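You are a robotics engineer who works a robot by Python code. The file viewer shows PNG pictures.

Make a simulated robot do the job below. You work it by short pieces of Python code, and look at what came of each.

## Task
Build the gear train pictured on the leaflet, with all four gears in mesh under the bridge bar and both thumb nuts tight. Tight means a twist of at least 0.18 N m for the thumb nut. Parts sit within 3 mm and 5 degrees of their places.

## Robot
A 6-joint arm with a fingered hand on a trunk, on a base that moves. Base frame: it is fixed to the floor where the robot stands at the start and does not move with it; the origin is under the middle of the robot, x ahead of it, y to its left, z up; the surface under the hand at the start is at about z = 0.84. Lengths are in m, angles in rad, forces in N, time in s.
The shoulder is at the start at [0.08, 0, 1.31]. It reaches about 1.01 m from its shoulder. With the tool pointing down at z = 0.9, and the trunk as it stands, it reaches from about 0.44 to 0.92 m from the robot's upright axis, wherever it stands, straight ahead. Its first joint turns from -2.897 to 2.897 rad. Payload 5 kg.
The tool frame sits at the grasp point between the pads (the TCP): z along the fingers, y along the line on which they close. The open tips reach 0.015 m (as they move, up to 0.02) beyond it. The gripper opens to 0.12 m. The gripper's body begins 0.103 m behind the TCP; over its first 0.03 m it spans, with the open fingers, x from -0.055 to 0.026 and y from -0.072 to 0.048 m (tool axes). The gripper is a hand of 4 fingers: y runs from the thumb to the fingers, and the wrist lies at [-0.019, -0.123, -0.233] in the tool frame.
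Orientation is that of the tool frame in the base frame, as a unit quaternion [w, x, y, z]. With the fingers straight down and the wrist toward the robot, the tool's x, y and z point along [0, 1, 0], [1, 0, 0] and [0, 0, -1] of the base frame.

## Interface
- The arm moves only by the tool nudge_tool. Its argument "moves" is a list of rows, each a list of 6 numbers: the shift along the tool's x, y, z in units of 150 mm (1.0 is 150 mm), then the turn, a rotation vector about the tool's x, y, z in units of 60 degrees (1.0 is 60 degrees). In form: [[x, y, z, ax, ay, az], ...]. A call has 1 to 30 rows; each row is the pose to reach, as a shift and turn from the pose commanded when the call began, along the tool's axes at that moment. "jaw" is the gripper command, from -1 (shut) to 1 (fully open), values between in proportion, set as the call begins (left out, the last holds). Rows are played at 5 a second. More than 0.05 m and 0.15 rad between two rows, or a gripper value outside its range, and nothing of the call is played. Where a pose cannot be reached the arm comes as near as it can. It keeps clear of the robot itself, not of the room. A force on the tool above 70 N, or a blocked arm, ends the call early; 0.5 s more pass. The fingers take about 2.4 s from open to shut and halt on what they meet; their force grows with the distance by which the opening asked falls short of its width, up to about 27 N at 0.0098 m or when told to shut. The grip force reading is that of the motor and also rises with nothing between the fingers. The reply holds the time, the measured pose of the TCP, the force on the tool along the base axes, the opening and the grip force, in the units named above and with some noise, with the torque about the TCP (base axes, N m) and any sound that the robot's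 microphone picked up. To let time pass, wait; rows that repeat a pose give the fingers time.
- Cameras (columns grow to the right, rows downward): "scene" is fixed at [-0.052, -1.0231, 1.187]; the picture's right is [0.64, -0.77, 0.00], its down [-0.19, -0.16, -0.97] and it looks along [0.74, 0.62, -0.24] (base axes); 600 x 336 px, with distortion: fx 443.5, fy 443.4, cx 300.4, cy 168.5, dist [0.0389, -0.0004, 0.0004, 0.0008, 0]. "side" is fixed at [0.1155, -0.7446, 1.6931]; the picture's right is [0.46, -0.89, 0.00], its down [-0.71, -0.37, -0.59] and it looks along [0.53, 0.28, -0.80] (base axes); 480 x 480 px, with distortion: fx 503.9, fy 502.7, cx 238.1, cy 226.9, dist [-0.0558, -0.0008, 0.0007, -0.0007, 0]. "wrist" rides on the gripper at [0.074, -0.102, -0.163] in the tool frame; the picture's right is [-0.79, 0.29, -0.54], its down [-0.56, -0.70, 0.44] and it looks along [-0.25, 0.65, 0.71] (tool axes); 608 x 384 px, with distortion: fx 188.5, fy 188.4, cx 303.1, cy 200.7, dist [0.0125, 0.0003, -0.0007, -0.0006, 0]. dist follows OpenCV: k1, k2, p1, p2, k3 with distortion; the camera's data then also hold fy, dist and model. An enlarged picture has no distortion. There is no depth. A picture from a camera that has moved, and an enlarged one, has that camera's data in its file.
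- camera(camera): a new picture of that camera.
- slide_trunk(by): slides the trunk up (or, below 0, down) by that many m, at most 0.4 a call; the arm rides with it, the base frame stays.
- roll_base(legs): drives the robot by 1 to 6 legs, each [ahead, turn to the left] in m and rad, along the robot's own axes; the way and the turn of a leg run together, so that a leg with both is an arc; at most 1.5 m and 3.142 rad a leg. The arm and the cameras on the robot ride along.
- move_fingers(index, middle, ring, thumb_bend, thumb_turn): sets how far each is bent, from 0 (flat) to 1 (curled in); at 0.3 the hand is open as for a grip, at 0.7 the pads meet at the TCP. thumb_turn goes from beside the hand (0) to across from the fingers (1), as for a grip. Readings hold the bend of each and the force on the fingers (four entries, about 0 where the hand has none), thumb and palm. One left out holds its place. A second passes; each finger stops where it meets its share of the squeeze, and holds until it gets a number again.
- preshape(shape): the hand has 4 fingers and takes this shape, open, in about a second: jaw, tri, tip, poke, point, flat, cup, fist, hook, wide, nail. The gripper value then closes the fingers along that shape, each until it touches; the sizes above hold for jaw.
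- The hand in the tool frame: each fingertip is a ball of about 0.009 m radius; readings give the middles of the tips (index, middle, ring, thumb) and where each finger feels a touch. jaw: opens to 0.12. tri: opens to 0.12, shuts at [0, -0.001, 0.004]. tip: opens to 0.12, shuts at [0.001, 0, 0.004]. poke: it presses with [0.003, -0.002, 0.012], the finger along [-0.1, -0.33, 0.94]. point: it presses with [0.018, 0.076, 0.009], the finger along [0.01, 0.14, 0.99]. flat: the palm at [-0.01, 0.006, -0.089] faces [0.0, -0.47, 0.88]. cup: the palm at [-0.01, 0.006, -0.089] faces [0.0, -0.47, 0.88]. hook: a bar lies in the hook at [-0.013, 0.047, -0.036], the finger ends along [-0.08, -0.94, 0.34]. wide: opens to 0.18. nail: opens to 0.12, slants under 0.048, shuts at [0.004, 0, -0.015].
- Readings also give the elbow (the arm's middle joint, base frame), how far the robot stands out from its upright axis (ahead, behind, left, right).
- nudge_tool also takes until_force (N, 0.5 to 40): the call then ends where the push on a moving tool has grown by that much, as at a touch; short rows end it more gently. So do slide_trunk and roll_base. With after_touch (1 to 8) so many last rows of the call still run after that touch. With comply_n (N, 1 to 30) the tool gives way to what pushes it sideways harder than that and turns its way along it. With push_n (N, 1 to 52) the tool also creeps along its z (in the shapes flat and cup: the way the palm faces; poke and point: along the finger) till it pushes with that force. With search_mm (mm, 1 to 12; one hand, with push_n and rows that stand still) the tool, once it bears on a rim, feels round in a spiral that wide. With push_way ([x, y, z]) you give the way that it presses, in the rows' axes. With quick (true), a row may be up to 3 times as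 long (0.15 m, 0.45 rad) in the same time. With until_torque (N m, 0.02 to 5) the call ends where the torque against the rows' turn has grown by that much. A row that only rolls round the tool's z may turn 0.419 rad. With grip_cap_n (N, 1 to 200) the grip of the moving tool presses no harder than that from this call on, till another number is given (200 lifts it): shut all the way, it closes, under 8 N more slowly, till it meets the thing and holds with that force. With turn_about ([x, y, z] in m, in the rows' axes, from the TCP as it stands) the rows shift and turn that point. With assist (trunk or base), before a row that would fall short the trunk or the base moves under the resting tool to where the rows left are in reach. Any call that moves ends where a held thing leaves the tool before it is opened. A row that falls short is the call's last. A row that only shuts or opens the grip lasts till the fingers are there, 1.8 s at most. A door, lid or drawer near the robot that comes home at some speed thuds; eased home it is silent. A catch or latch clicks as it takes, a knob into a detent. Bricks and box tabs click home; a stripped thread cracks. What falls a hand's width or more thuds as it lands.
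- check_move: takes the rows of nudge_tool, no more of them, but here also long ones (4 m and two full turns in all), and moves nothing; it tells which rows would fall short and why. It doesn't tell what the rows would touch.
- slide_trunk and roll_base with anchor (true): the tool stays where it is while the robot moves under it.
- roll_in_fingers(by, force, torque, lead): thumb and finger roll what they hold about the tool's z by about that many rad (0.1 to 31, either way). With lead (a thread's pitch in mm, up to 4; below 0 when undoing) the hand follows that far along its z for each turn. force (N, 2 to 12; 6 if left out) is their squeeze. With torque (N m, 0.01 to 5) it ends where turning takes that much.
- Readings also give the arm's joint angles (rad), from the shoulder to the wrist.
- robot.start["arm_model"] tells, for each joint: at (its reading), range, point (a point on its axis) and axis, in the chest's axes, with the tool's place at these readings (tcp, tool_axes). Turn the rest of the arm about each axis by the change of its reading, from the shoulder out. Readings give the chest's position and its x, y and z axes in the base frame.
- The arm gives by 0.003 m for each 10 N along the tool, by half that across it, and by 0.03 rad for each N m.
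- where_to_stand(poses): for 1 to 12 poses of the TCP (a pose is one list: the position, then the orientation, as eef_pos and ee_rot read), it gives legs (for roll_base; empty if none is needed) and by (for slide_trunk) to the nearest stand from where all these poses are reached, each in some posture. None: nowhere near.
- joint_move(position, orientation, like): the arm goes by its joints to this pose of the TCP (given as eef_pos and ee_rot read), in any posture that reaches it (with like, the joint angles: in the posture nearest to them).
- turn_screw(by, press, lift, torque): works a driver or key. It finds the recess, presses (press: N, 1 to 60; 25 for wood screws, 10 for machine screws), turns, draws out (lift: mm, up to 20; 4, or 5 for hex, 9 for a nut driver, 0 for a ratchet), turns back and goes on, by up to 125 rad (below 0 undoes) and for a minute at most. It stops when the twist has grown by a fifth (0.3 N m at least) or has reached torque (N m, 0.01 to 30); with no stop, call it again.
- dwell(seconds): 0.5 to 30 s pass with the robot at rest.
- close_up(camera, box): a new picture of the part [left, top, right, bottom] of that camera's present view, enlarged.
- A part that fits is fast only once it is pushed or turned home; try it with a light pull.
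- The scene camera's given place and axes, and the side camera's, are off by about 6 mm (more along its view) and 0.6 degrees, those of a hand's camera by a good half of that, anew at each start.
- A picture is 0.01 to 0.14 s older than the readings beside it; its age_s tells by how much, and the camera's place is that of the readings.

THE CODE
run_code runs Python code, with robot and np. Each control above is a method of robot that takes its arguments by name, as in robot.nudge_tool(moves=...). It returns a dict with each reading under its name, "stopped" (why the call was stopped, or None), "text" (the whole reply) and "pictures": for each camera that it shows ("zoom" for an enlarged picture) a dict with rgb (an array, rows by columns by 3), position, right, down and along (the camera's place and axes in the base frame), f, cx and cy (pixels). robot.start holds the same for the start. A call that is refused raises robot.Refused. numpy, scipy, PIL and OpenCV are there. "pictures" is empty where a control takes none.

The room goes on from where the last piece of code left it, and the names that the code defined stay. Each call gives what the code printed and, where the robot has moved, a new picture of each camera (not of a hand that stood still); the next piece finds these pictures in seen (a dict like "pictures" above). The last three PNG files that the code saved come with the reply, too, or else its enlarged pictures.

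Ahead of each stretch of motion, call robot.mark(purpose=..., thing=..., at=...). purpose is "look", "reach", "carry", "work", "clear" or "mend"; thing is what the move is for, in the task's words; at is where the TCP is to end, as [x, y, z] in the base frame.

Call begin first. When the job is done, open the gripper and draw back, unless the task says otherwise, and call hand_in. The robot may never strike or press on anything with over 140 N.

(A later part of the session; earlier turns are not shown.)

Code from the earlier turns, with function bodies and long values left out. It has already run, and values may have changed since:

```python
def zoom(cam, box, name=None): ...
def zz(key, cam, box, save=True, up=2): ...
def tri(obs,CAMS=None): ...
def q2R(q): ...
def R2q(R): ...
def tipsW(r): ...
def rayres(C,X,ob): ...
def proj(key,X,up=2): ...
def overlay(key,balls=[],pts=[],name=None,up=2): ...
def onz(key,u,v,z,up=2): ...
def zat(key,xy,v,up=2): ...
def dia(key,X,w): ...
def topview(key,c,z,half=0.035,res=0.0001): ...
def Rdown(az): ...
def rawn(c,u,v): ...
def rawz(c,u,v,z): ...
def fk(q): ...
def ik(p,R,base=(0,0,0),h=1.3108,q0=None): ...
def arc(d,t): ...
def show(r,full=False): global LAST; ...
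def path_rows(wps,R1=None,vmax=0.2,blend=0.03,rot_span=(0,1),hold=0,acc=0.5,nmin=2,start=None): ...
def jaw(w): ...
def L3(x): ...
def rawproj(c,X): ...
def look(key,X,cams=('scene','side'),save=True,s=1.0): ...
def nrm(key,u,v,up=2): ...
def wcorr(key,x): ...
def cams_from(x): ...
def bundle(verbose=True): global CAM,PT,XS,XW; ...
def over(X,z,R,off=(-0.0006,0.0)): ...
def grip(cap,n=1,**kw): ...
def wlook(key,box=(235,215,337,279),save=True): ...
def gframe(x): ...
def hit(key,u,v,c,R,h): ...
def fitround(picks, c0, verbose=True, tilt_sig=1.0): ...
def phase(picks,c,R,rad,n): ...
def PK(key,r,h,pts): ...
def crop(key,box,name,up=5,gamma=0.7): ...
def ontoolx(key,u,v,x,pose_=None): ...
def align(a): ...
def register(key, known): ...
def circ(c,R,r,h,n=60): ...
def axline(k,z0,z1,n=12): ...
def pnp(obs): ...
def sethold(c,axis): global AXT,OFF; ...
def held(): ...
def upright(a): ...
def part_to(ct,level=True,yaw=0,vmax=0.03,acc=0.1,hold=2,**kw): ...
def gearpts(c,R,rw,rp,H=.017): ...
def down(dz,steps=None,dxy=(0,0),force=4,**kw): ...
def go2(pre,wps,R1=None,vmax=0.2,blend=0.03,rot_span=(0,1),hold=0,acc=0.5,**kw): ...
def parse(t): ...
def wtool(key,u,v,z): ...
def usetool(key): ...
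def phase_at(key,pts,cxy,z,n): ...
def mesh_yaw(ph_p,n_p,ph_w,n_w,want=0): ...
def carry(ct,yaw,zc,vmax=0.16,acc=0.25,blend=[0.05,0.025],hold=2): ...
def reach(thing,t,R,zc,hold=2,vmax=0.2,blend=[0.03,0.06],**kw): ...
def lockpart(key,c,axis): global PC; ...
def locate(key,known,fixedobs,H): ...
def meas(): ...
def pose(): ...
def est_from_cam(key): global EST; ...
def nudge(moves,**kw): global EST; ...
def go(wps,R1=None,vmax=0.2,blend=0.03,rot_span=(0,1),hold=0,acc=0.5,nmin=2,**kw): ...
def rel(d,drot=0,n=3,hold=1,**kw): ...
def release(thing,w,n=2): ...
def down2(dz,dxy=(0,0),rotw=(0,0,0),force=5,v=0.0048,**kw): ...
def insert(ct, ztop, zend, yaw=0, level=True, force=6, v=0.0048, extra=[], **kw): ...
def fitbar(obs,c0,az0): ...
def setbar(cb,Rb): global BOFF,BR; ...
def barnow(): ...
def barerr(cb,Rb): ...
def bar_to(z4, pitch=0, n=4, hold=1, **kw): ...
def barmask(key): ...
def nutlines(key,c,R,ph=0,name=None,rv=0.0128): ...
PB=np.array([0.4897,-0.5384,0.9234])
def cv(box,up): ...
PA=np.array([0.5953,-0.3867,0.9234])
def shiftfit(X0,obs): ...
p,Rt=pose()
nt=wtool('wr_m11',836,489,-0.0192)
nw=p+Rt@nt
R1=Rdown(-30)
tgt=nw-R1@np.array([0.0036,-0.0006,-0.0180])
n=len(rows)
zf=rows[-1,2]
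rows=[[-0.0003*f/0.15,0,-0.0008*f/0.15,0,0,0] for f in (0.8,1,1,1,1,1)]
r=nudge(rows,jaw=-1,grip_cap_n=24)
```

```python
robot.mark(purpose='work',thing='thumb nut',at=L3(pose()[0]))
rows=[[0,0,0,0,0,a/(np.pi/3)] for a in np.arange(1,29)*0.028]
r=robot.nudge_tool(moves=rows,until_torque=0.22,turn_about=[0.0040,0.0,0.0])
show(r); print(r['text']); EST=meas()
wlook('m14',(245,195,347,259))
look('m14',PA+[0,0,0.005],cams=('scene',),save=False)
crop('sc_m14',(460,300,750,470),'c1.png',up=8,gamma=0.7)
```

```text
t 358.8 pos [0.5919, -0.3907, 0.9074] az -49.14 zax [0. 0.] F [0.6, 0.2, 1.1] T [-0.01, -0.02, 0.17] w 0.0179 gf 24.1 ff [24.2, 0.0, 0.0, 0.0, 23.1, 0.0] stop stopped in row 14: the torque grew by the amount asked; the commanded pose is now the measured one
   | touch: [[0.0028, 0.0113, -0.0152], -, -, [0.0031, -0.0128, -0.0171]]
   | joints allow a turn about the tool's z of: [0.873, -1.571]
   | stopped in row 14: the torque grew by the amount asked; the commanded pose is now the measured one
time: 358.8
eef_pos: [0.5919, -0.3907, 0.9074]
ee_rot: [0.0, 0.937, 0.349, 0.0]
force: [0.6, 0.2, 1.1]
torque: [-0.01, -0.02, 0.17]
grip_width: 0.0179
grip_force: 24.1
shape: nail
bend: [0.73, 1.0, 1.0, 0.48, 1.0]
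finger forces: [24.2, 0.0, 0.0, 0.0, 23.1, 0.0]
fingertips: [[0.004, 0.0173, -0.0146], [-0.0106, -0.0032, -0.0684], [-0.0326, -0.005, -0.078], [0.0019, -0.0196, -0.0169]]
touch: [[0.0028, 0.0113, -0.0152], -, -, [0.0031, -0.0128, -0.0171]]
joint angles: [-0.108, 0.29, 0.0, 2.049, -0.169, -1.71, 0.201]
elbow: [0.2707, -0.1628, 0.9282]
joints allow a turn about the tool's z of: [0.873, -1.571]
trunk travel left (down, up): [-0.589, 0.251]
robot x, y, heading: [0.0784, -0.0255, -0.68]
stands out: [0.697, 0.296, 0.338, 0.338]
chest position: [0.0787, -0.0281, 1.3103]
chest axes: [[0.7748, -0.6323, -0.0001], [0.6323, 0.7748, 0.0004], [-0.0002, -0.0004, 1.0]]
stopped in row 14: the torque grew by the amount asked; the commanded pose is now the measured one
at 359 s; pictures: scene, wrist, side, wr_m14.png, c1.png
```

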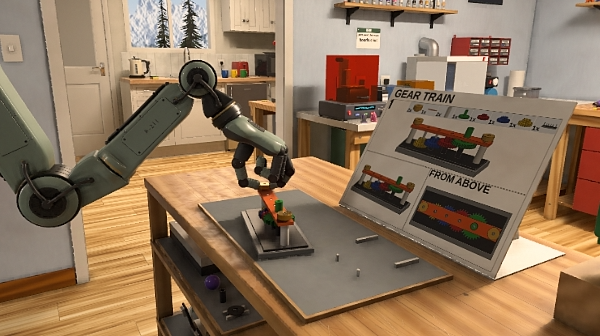

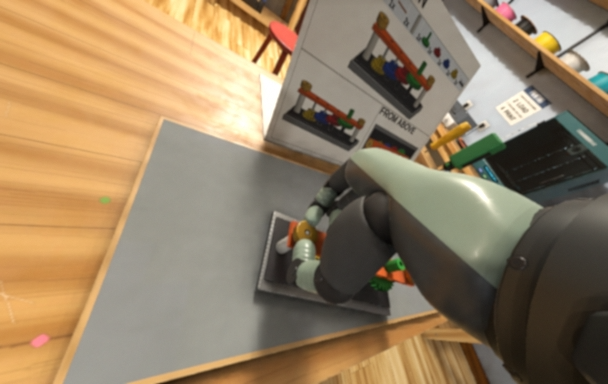

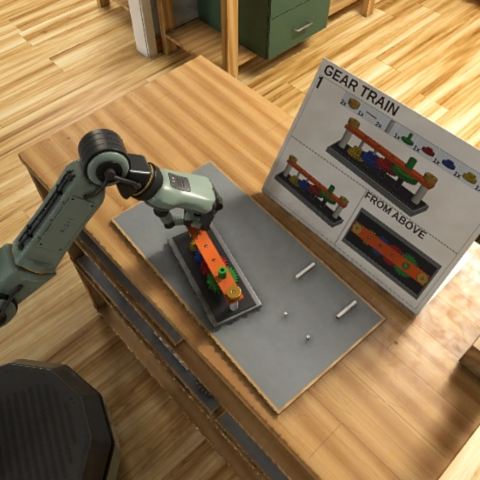

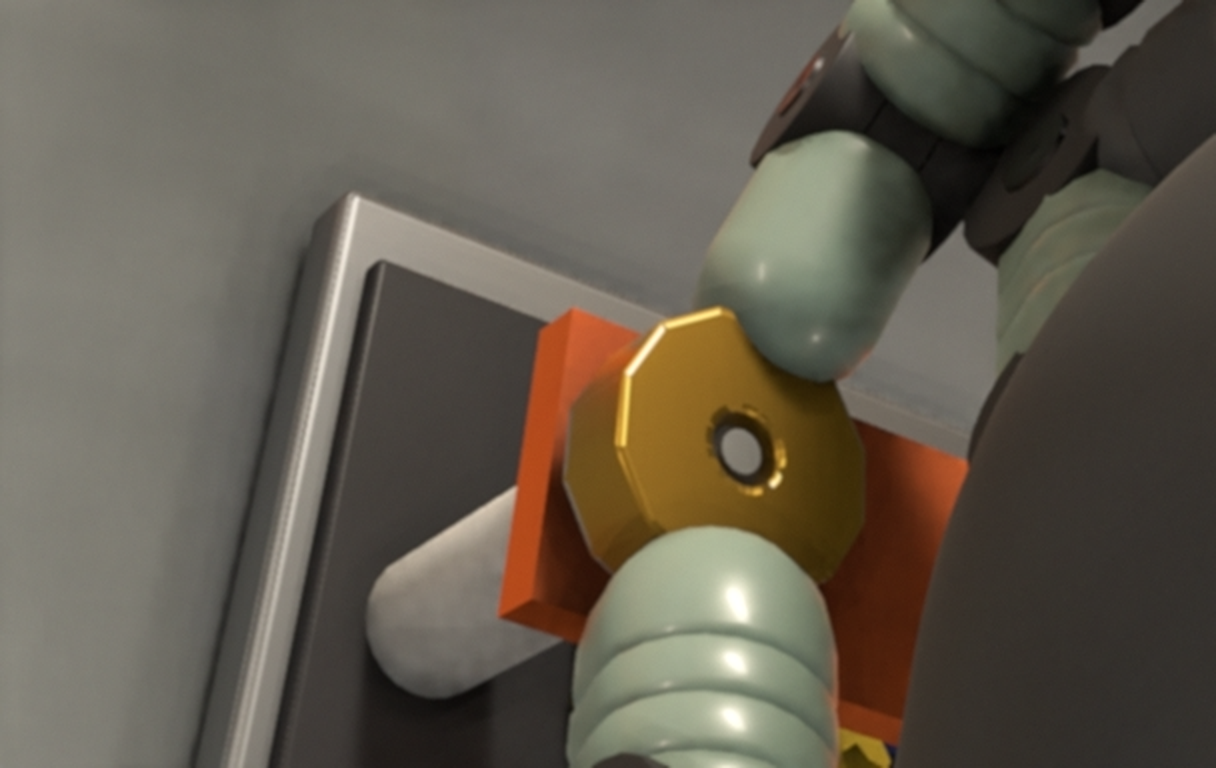

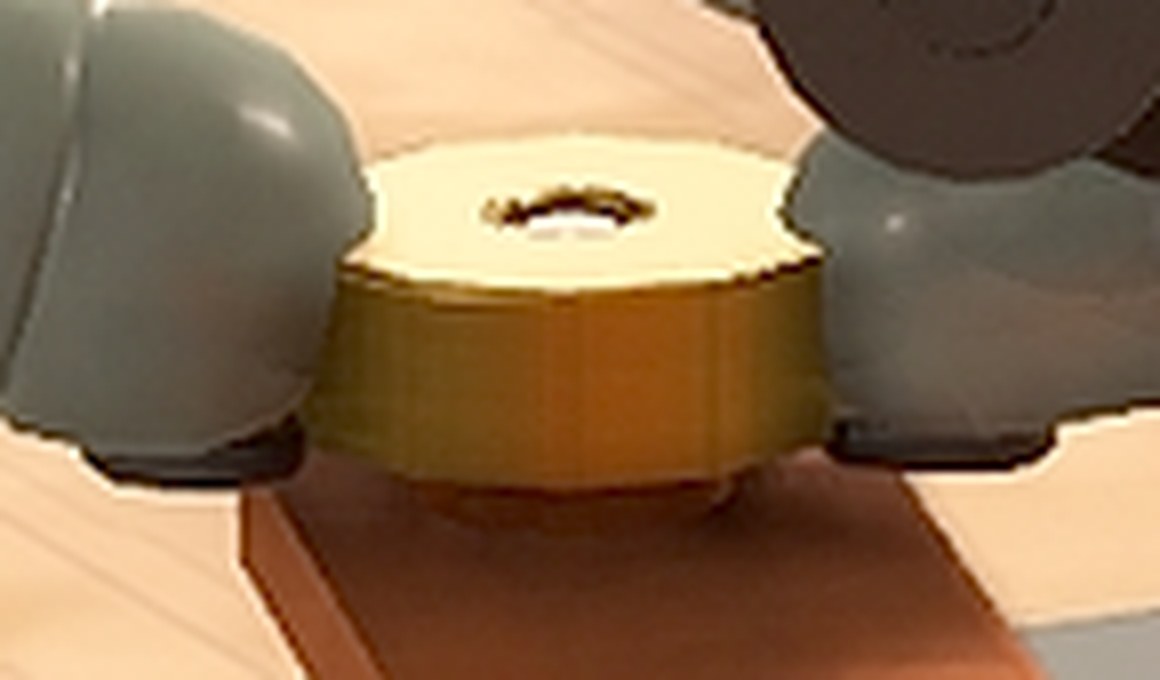

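```python
robot.mark(purpose='work',thing='thumb nut',at=L3(pose()[0]))
rows=[[0,0,0,0,0,a/(np.pi/3)] for a in np.arange(1,21)*0.025]
r=robot.nudge_tool(moves=rows,until_torque=0.10,turn_about=[0.0040,0.0,0.0])
show(r); print(r['text']); EST=meas()
wlook('m15',(245,195,347,259))
look('m15',PA+[0,0,0.005],cams=('scene',),save=False)
crop('sc_m15',(460,300,750,470),'c1.png',up=8,gamma=0.7)
```

```text
t 362.5 pos [0.5908, -0.3903, 0.9068] az -59.51 zax [0.0014 0.0025] F [0.0, -0.3, -0.2] T [-0.01, -0.07, 0.27] w 0.0179 gf 24.2 ff [24.4, 0.0, 0.0, 0.1, 23.7, 0.0] stop stopped in row 8: the torque grew by the amount asked; the commanded pose is now the measured one
   | touch: [[0.0027, 0.0111, -0.0146], -, -, [0.0027, -0.0132, -0.0163]]
   | joints allow a turn about the tool's z of: [0.698, -1.745]
   | stopped in row 8: the torque grew by the amount asked; the commanded pose is now the measured one
time: 362.5
eef_pos: [0.5908, -0.3903, 0.9068]
ee_rot: [-0.001, 0.965, 0.263, 0.001]
force: [0.0, -0.3, -0.2]
torque: [-0.01, -0.07, 0.27]
grip_width: 0.0179
grip_force: 24.2
shape: nail
bend: [0.73, 1.0, 1.0, 0.48, 1.0]
finger forces: [24.4, 0.0, 0.0, 0.1, 23.7, 0.0]
fingertips: [[0.004, 0.0173, -0.0146], [-0.0106, -0.0032, -0.0684], [-0.0326, -0.005, -0.078], [0.0019, -0.0196, -0.0169]]
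touch: [[0.0027, 0.0111, -0.0146], -, -, [0.0027, -0.0132, -0.0163]]
joint angles: [-0.159, 0.298, 0.0, 2.035, -0.304, -1.744, 0.37]
elbow: [0.2774, -0.1569, 0.9299]
joints allow a turn about the tool's z of: [0.698, -1.745]
trunk travel left (down, up): [-0.589, 0.251]
robot x, y, heading: [0.0784, -0.0255, -0.68]
stands out: [0.695, 0.296, 0.338, 0.338]
chest position: [0.079, -0.0277, 1.3102]
chest axes: [[0.7749, -0.6321, 0.0], [0.6321, 0.7749, 0.0], [0.0, 0.0, 1.0]]
stopped in row 8: the torque grew by the amount asked; the commanded pose is now the measured one
at 362 s; pictures: scene, wrist, side, wr_m15.png, c1.png
```

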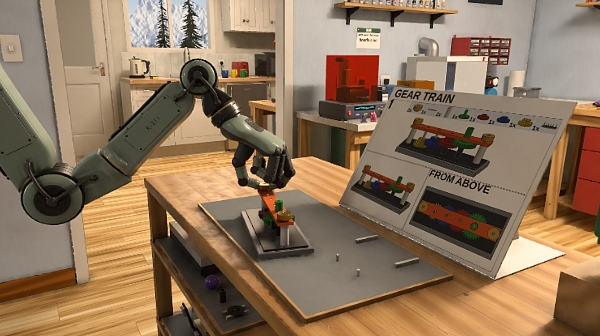

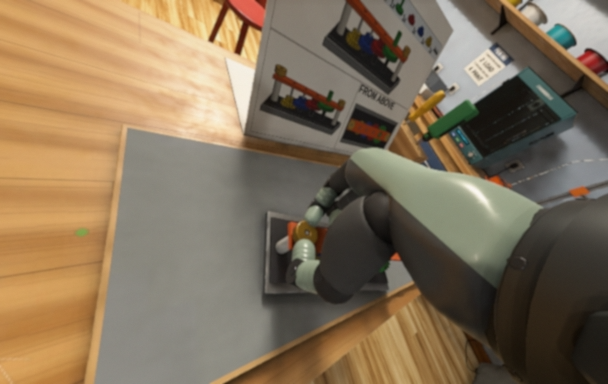

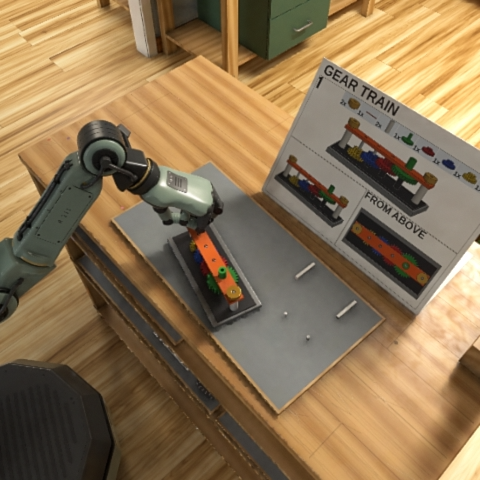

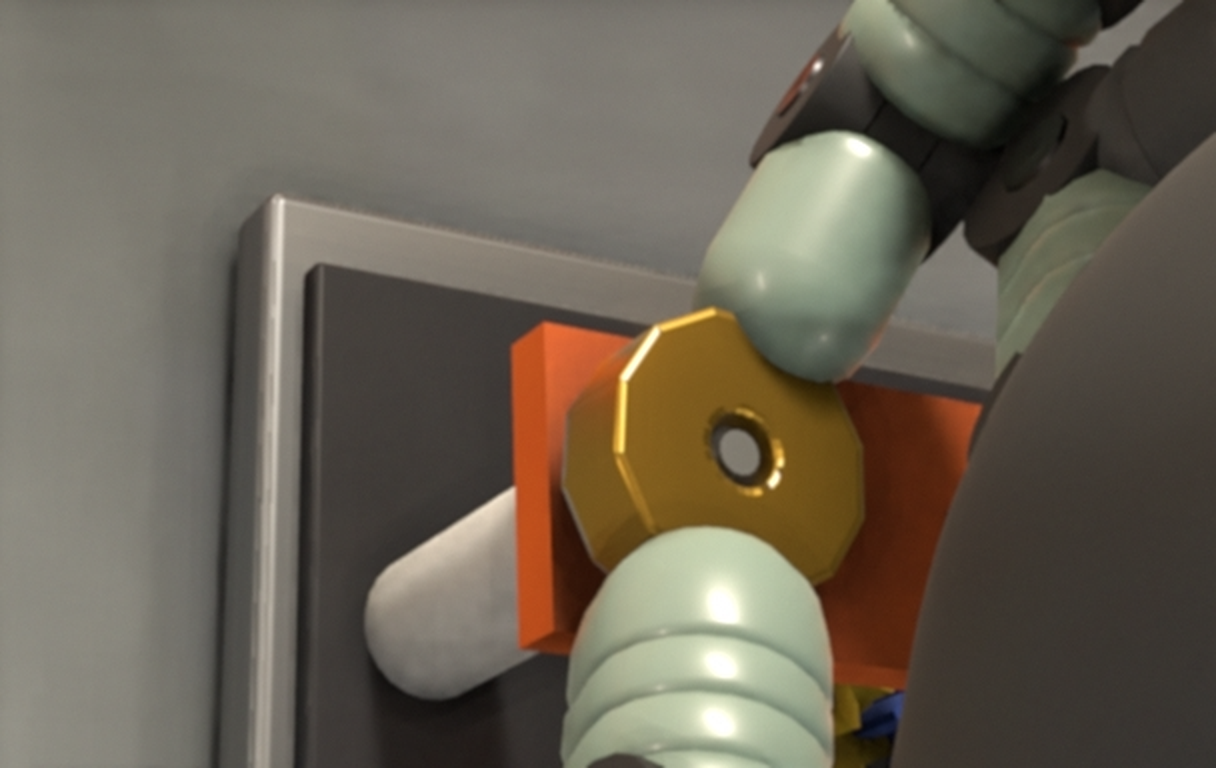

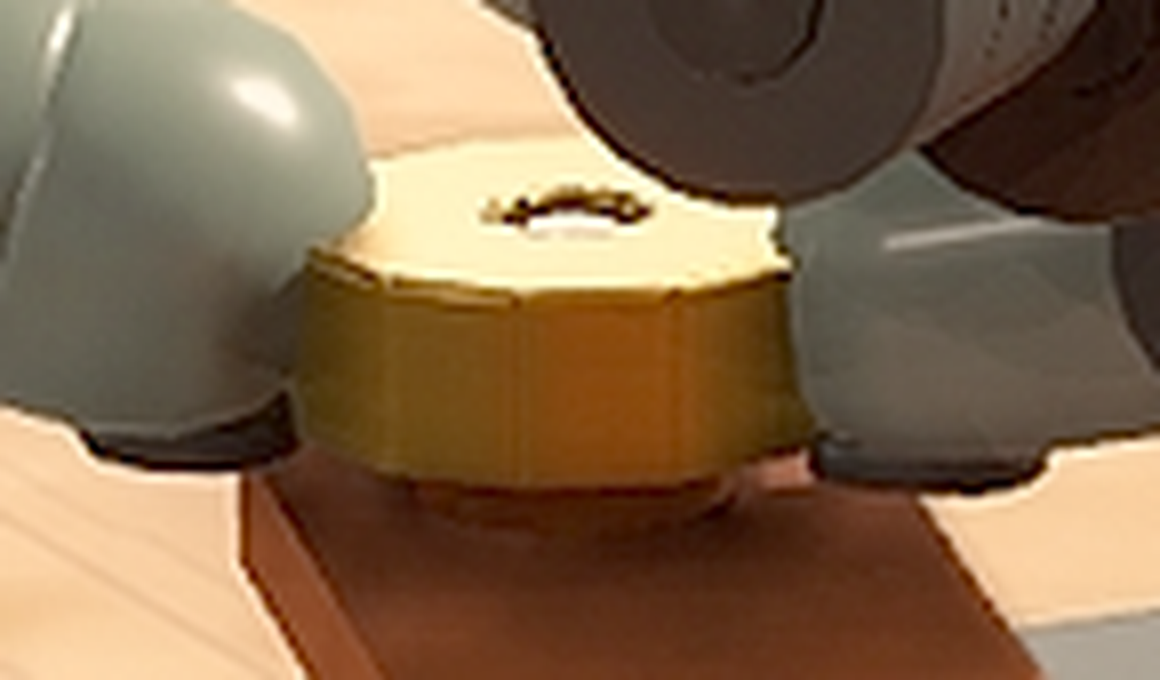

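```python
print(wtool('wr_m13',746,441,-0.0175), wtool('wr_n9',736,427,-0.0175), wtool('wr_n10',694,414,-0.0175))
r=release('thumb nut',0.037,n=3)
PB2=np.array([0.4894,-0.5381,0.924])
R1=Rdown(-30); t=over(PB2,0.9070,R1,off=(0.0037,-0.0003))
p,Rt=pose()
robot.mark(purpose='mend',thing='thumb nut',at=L3(t))
r=go([[p[0],p[1],0.945],[t[0],t[1],0.945],t],R1,blend=[0.02,0.02],rot_span=(0.15,0.8),hold=3,acc=0.25,vmax=0.16)
wlook('n11',(245,195,347,259))
look('n11',PB+[0,0,0.005],cams=('scene',),save=False)
crop('sc_n11',(400,280,800,530),'c1.png',up=6,gamma=0.6)
overlay('sc_n11',name='c2.png')
```

```text
[ 0.004   0.0001 -0.0175] [ 0.0053  0.0007 -0.0175] [ 0.0094 -0.0005 -0.0175]
t 364.6 pos [0.5908, -0.3903, 0.9067] az -60.09 zax [0.0019 0.0005] F [-0.7, -0.4, -0.3] T [0.0, 0.01, 0.03] w 0.0377 gf 0.1 ff [0.0, 0.1, 0.0, 0.0, 0.0, 0.1] stop None
   | mean force: [0.05, -0.33, 0.41]
   | joints allow a turn about the tool's z of: [0.698, -1.745]
   reading - commanded mm [ 0.   0.  -0.1]
t 367.5 pos [0.4892, -0.5391, 0.9057] az -30.25 zax [-0.0027  0.0007] F [-0.7, 0.3, 0.3] T [0.02, 0.03, 0.01] w 0.0377 gf 0.1 ff [0.0, 0.0, 0.1, 0.0, 0.0, 0.0] stop None
   | mean force: [0.26, -0.18, -0.05]
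   | joints allow a turn about the tool's z of: [1.571, -1.047]
   reading - commanded mm [ 1.4  2.4 -1.3]
at 368 s; pictures: scene, wrist, side, wr_n11.png, c1.png, c2.png
```

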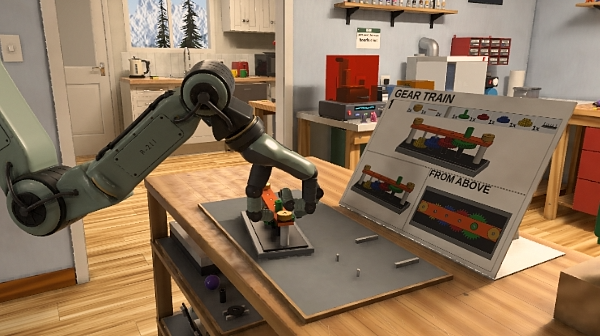

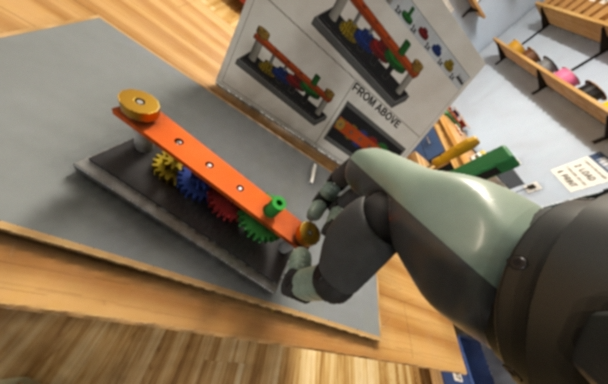

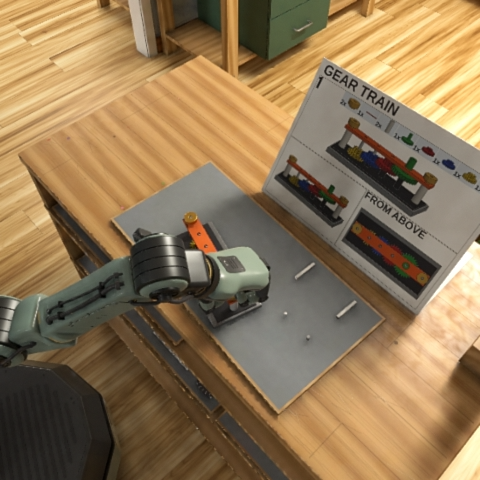

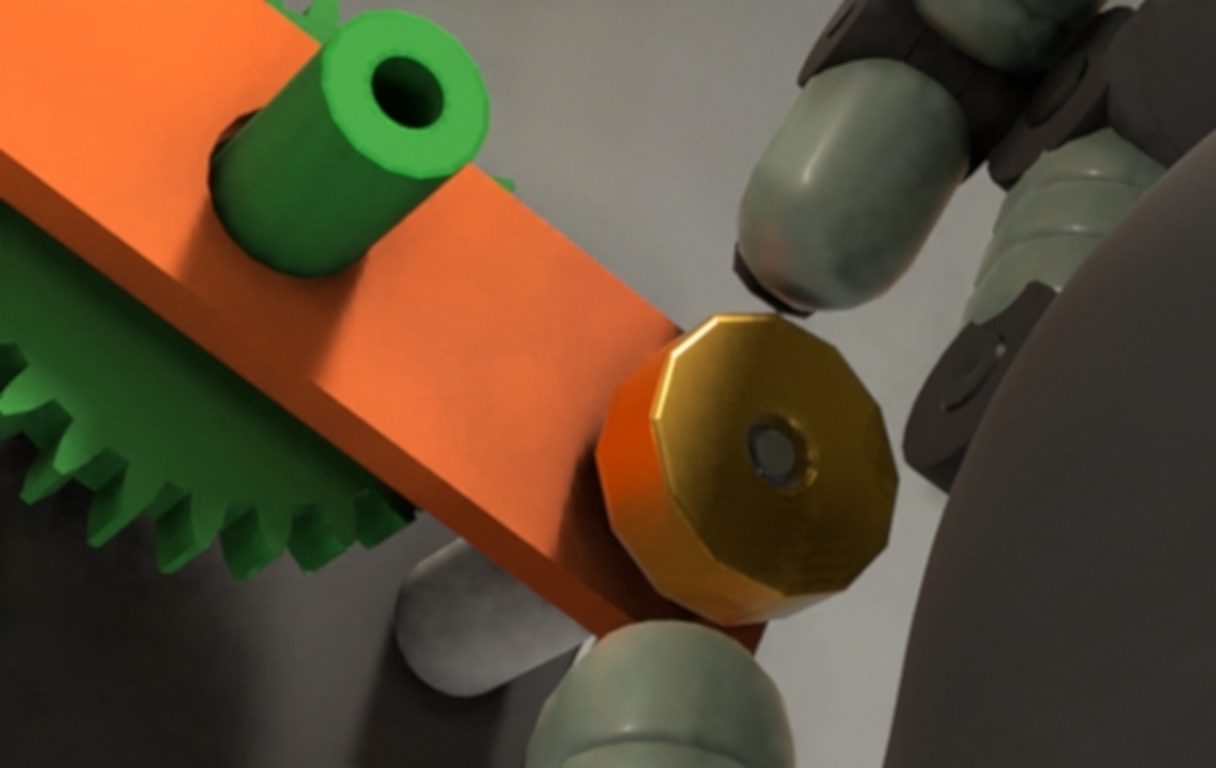

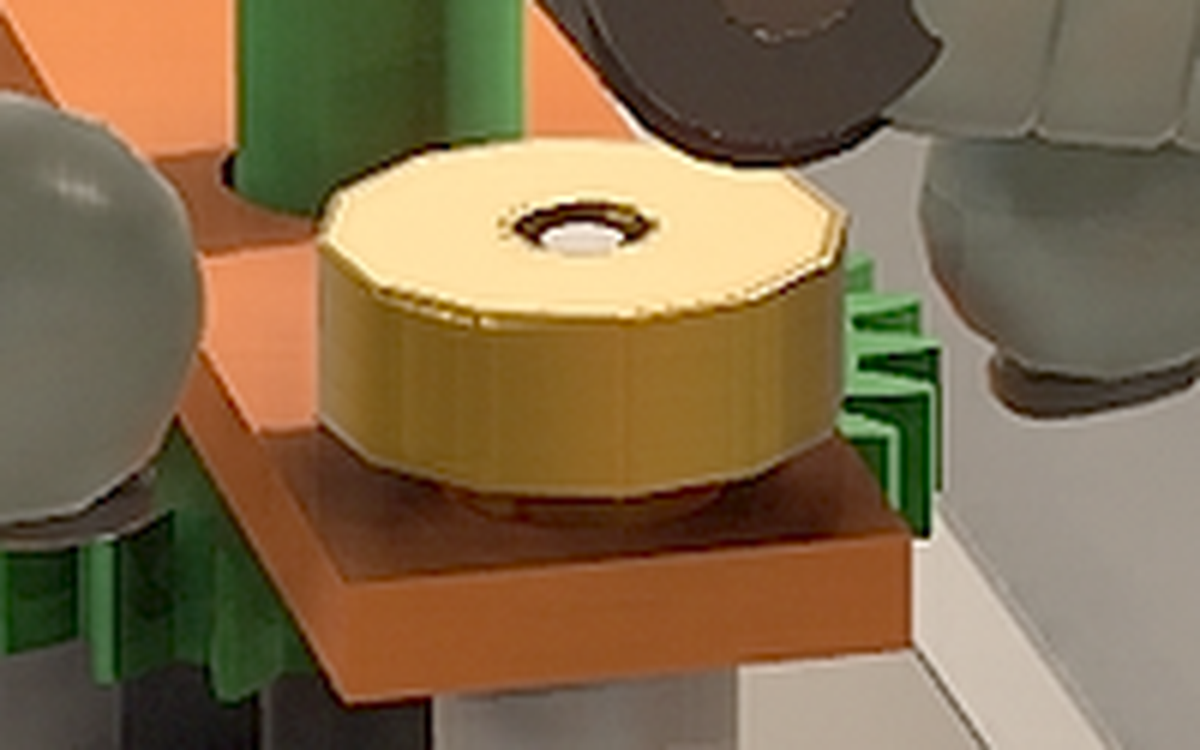

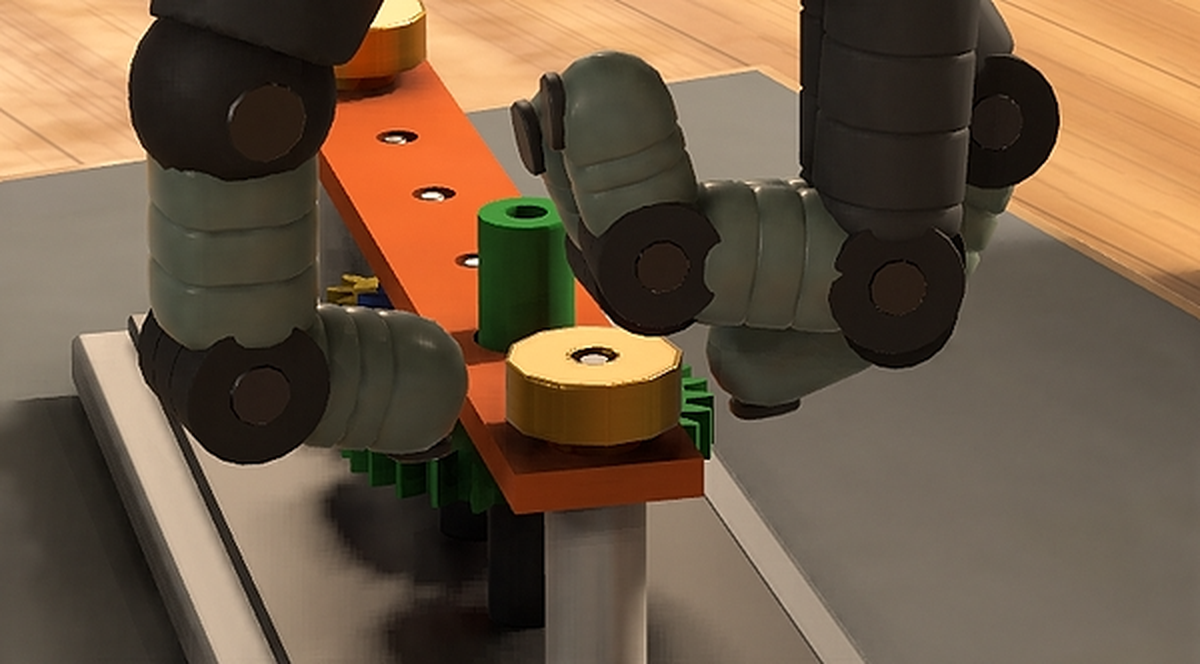

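```python
print(wtool('wr_n11',779,452,-0.0177))
d=np.array([-0.0019,0.0001,-0.0006])/0.15
robot.mark(purpose='work',thing='thumb nut',at=L3(pose()[0]+pose()[1]@d*0.15))
r=nudge([list(d*0.8)+[0,0,0]]+[list(d)+[0,0,0]]*5,jaw=-1,grip_cap_n=24)
wlook('n12',(245,195,347,259))
look('n12',PB+[0,0,0.005],cams=('scene',),save=False)
crop('sc_n12',(400,280,800,530),'c1.png',up=6,gamma=0.6)
```

```text
[ 0.0008  0.0009 -0.0177]
t 369.2 pos [0.4887, -0.5405, 0.9061] az -30.25 zax [0. 0.] F [0.4, -0.9, 0.9] T [0.01, 0.03, 0.05] w 0.0189 gf 13.2 ff [13.1, 0.0, 0.0, 0.0, 11.8, 0.0] stop None
   | mean force: [0.43, -0.15, 0.36]
   | touch: [[0.0025, 0.0113, -0.0152], -, -, [0.0043, -0.0136, -0.0175]]
   | joints allow a turn about the tool's z of: [1.571, -1.047]
   reading - commanded mm [ 1.4  2.1 -1. ]
at 369 s; pictures: scene, wrist, side, wr_n12.png, c1.png
```

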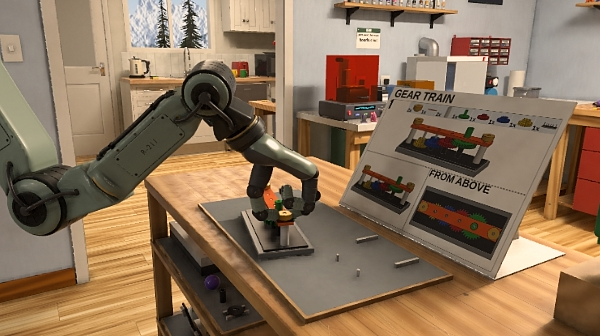

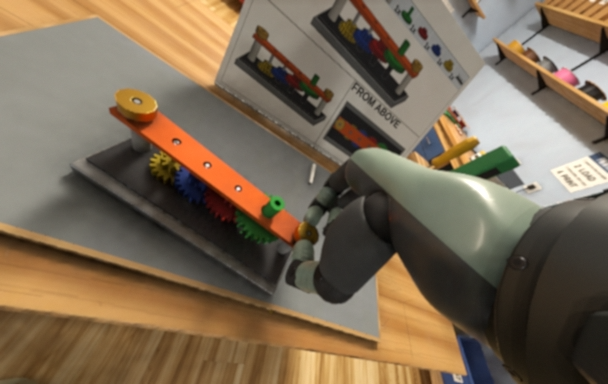

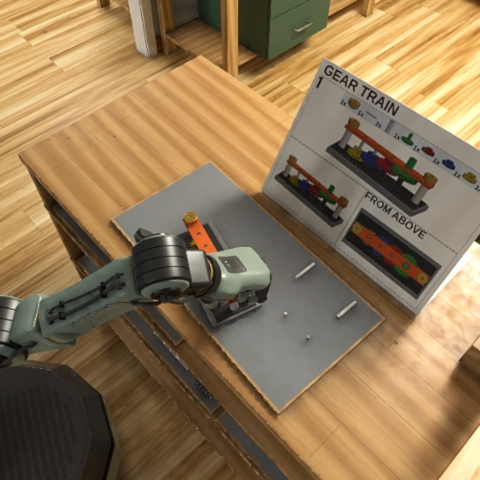

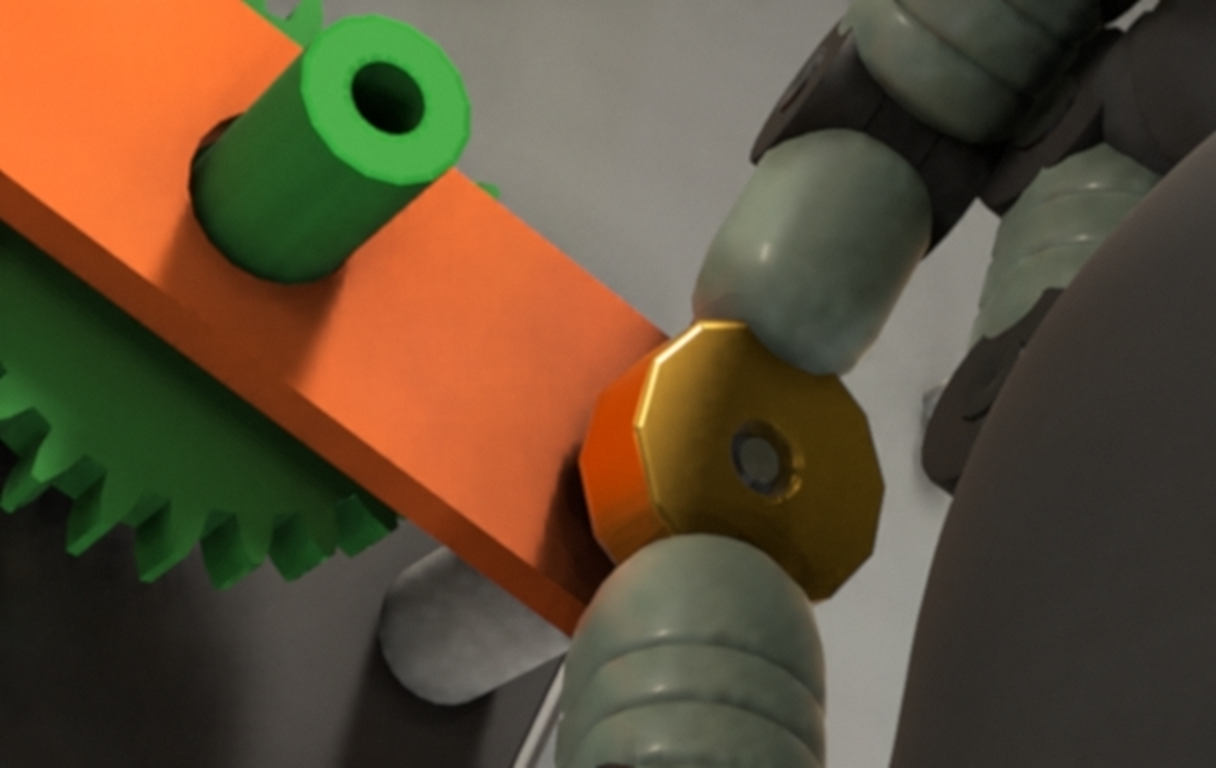

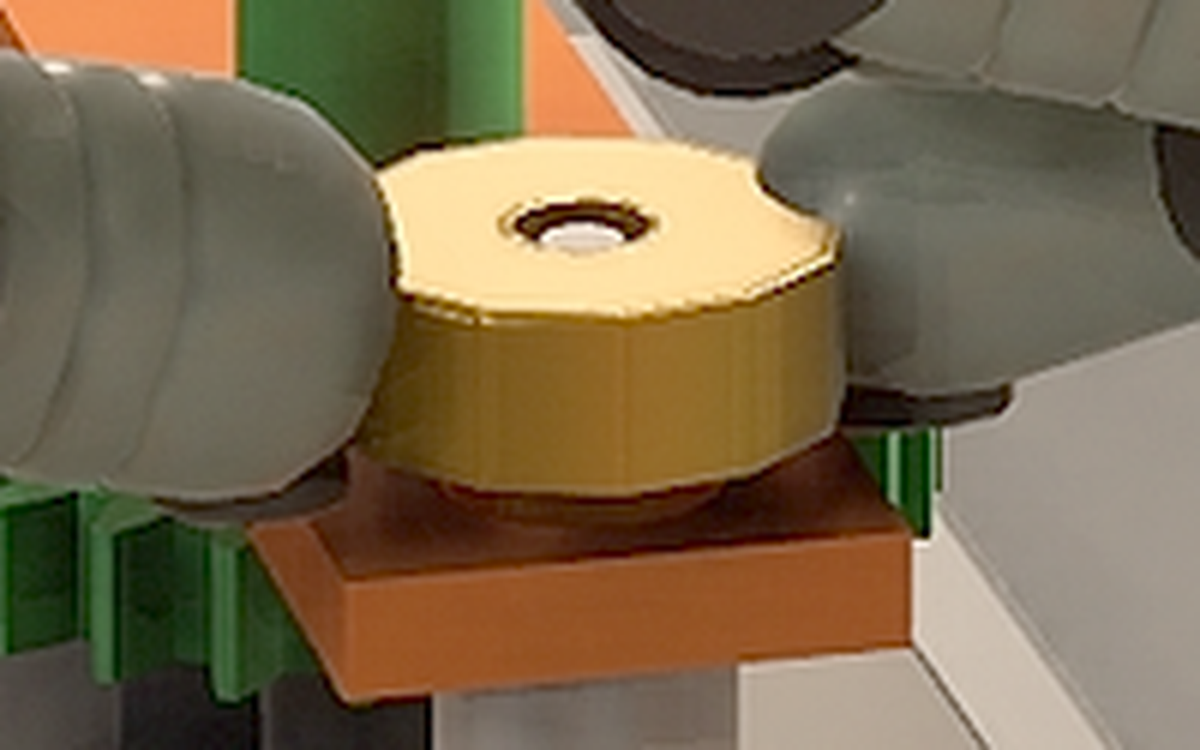

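```python
print(wtool('wr_n12',763,460,-0.017))
robot.mark(purpose='work',thing='thumb nut',at=L3(pose()[0]))
rows=[[-0.0003/0.15,0,0,0,0,0],[-0.0005/0.15,0,0,0,0,0.01]]+[[-0.0005/0.15,0,0,0,0,a/(np.pi/3)] for a in 0.01+np.arange(1,26)*0.028]
r=robot.nudge_tool(moves=rows,until_torque=0.28,turn_about=[0.0028,0.0,0.0])
show(r); print(r['text']); EST=meas()
wlook('n13',(245,195,347,259))
look('n13',PB+[0,0,0.005],cams=('scene',),save=False)
crop('sc_n13',(400,280,800,530),'c1.png',up=6,gamma=0.6)
```

```text
[ 0.0017 -0.0002 -0.017 ]
t 375.7 pos [0.4869, -0.5419, 0.9055] az -57.12 zax [-0.0027 -0.005 ] F [-0.5, 1.1, 0.1] T [-0.08, -0.03, 0.26] w 0.0184 gf 24.1 ff [23.3, 0.0, 0.0, 0.0, 23.5, 0.1] stop stopped in row 20: the torque grew by the amount asked; the commanded pose is now the measured one
   | touch: [[0.0029, 0.0121, -0.0156], -, -, [0.0038, -0.0137, -0.0168]]
   | joints allow a turn about the tool's z of: [1.222, -1.396]
   | stopped in row 20: the torque grew by the amount asked; the commanded pose is now the measured one
time: 375.7
eef_pos: [0.4869, -0.5419, 0.9055]
ee_rot: [0.002, 0.959, 0.283, -0.002]
force: [-0.5, 1.1, 0.1]
torque: [-0.08, -0.03, 0.26]
grip_width: 0.0184
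grip_force: 24.1
shape: nail
bend: [0.73, 1.0, 1.0, 0.48, 1.0]
finger forces: [23.3, 0.0, 0.0, 0.0, 23.5, 0.1]
fingertips: [[0.0047, 0.0176, -0.0143], [-0.0109, -0.0028, -0.0688], [-0.0334, -0.0054, -0.0784], [0.0031, -0.0208, -0.0172]]
touch: [[0.0029, 0.0121, -0.0156], -, -, [0.0038, -0.0137, -0.0168]]
joint angles: [0.267, 0.346, 0.0, 1.96, -0.03, -1.656, 0.031]
elbow: [0.2403, -0.2201, 0.9413]
joints allow a turn about the tool's z of: [1.222, -1.396]
trunk travel left (down, up): [-0.589, 0.251]
robot x, y, heading: [0.0785, -0.0255, -0.68]
stands out: [0.71, 0.296, 0.338, 0.338]
chest position: [0.0789, -0.0276, 1.3103]
chest axes: [[0.7748, -0.6322, 0.0001], [0.6322, 0.7748, 0.0], [-0.0001, 0.0, 1.0]]
stopped in row 20: the torque grew by the amount asked; the commanded pose is now the measured one
at 376 s; pictures: scene, wrist, side, wr_n13.png, c1.png
```

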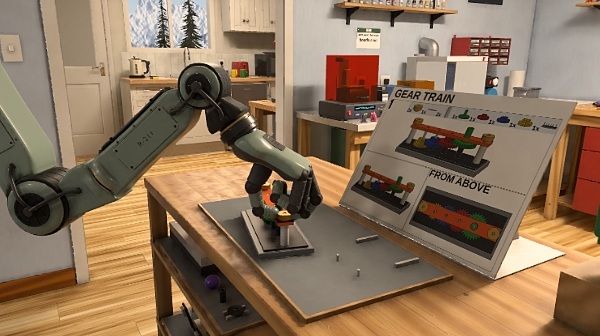

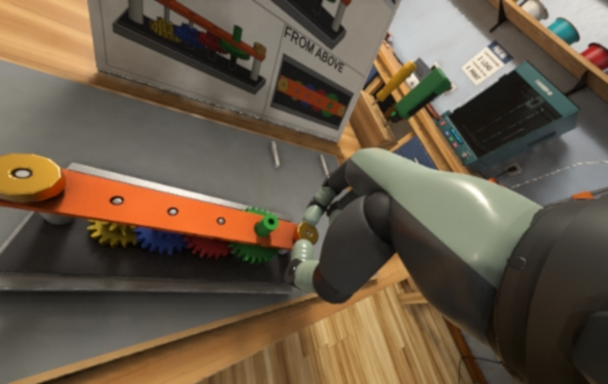

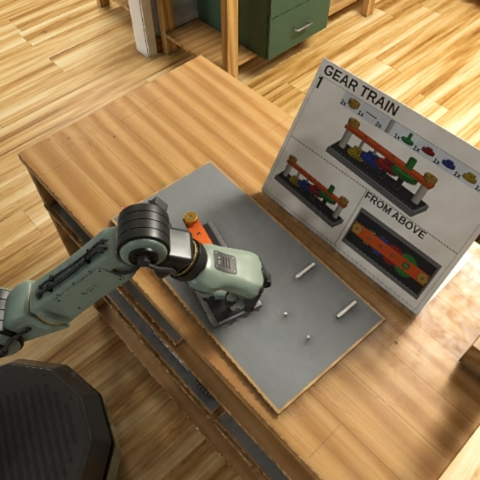

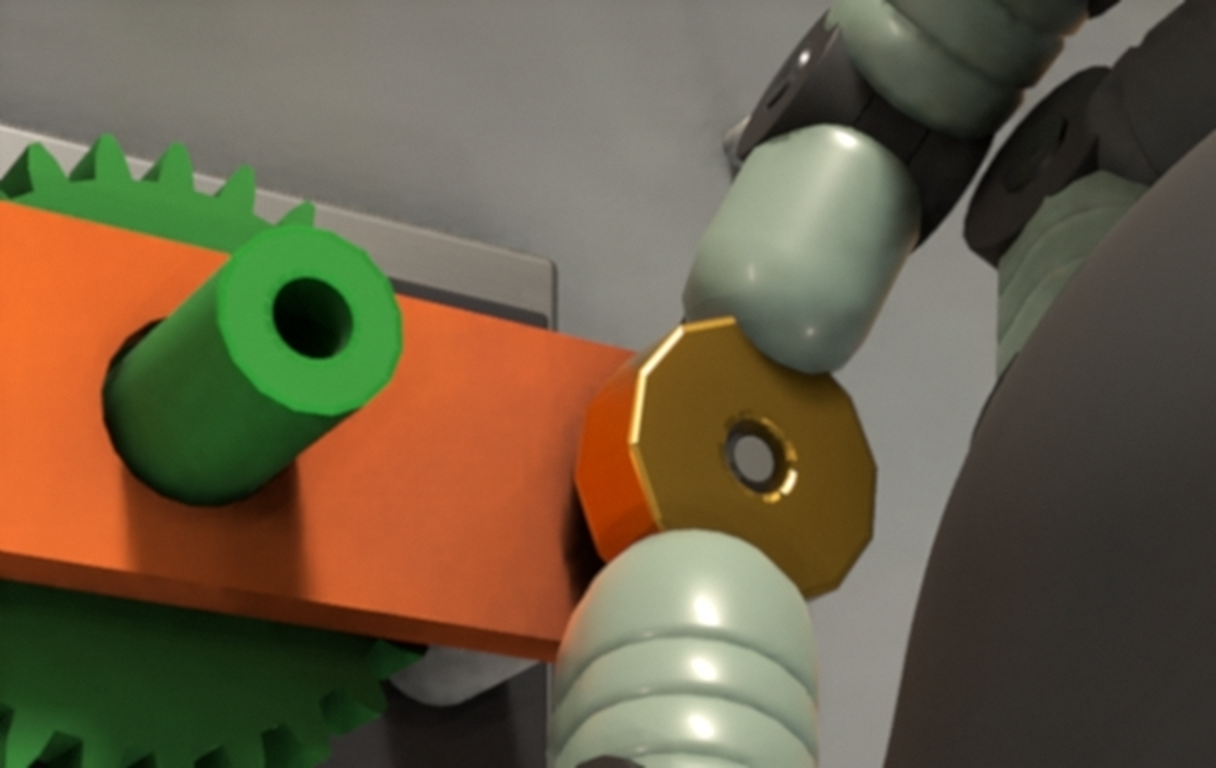

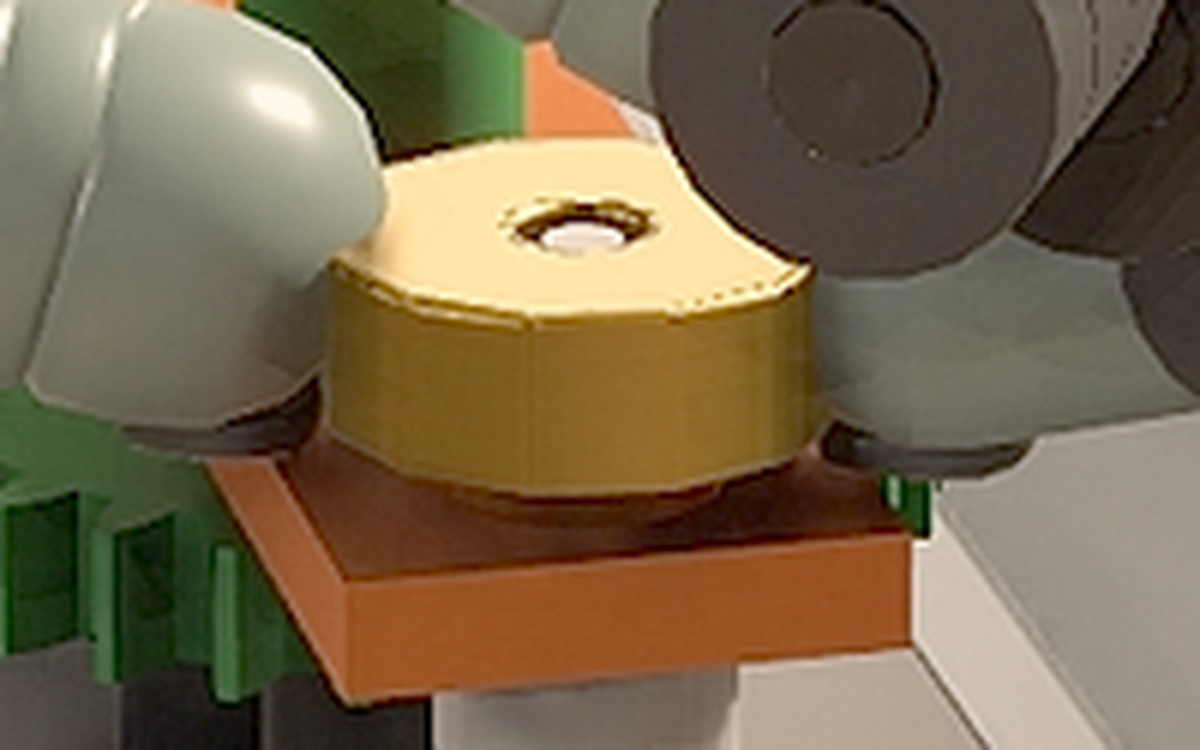

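```python
p,Rt=pose()
R1=Rdown(-40); t=np.array([0.45,-0.34,1.02])
rows=path_rows([[p[0],p[1],0.985],t],R1,0.2,[0.04],(0.25,0.95),1,0.3)
print(len(rows),robot.check_move(moves=rows)['text'][:200])
r=release('thumb nut',0.037,n=3)
robot.mark(purpose='clear',thing='gear train',at=L3(t))
p,Rt=pose()
r=go([[p[0],p[1],0.985],t],R1,vmax=0.2,blend=[0.04],rot_span=(0.25,0.95),hold=1,acc=0.3,jaw=1)
C=np.array([0.5425,-0.4626,0.9])
look('f1',C,s=1.6)
```

```text
12 would fall short: row 7, 8, 9, 10, 11, 12 (row 7: joint 5 at its end (1 is at the shoulder); short by 0.039 m and 0.052 rad; the last pose is in reach with the trunk moved by 0.1 m; with assist the ro
t 377.4 pos [0.4871, -0.5419, 0.9055] az -57.59 zax [-0.0008 -0.0044] F [0.3, 0.4, -0.1] T [0.01, 0.06, 0.01] w 0.0374 gf 0.1 ff [0.1, 0.0, 0.0, 0.1, 0.0, 0.1] stop None
   | mean force: [-0.06, 0.65, 0.01]
   | joints allow a turn about the tool's z of: [1.222, -1.396]
   reading - commanded mm [0.2 0.  0. ]
t 379.2 pos [0.4751, -0.4661, 1.0004] az -50.23 zax [ 0.0051 -0.0024] F [-0.7, 0.1, 0.0] T [0.02, 0.0, -0.01] w 0.1122 gf 0.1 ff [0.0, 0.1, 0.0, 0.0, 0.0, 0.0] stop None
   | out of reach, approached as far as the arm can: row 6 (row 6: joint 5 at its end (1 is at the shoulder); short by 0.008 m and 0.017 rad)
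   | joints allow a turn about the tool's z of: [0.175, -0.349]
   reading - commanded mm [  25.1 -126.1  -19.6]
at 381 s; pictures: scene, wrist, side, sc_f1.png, sd_f1.png
```

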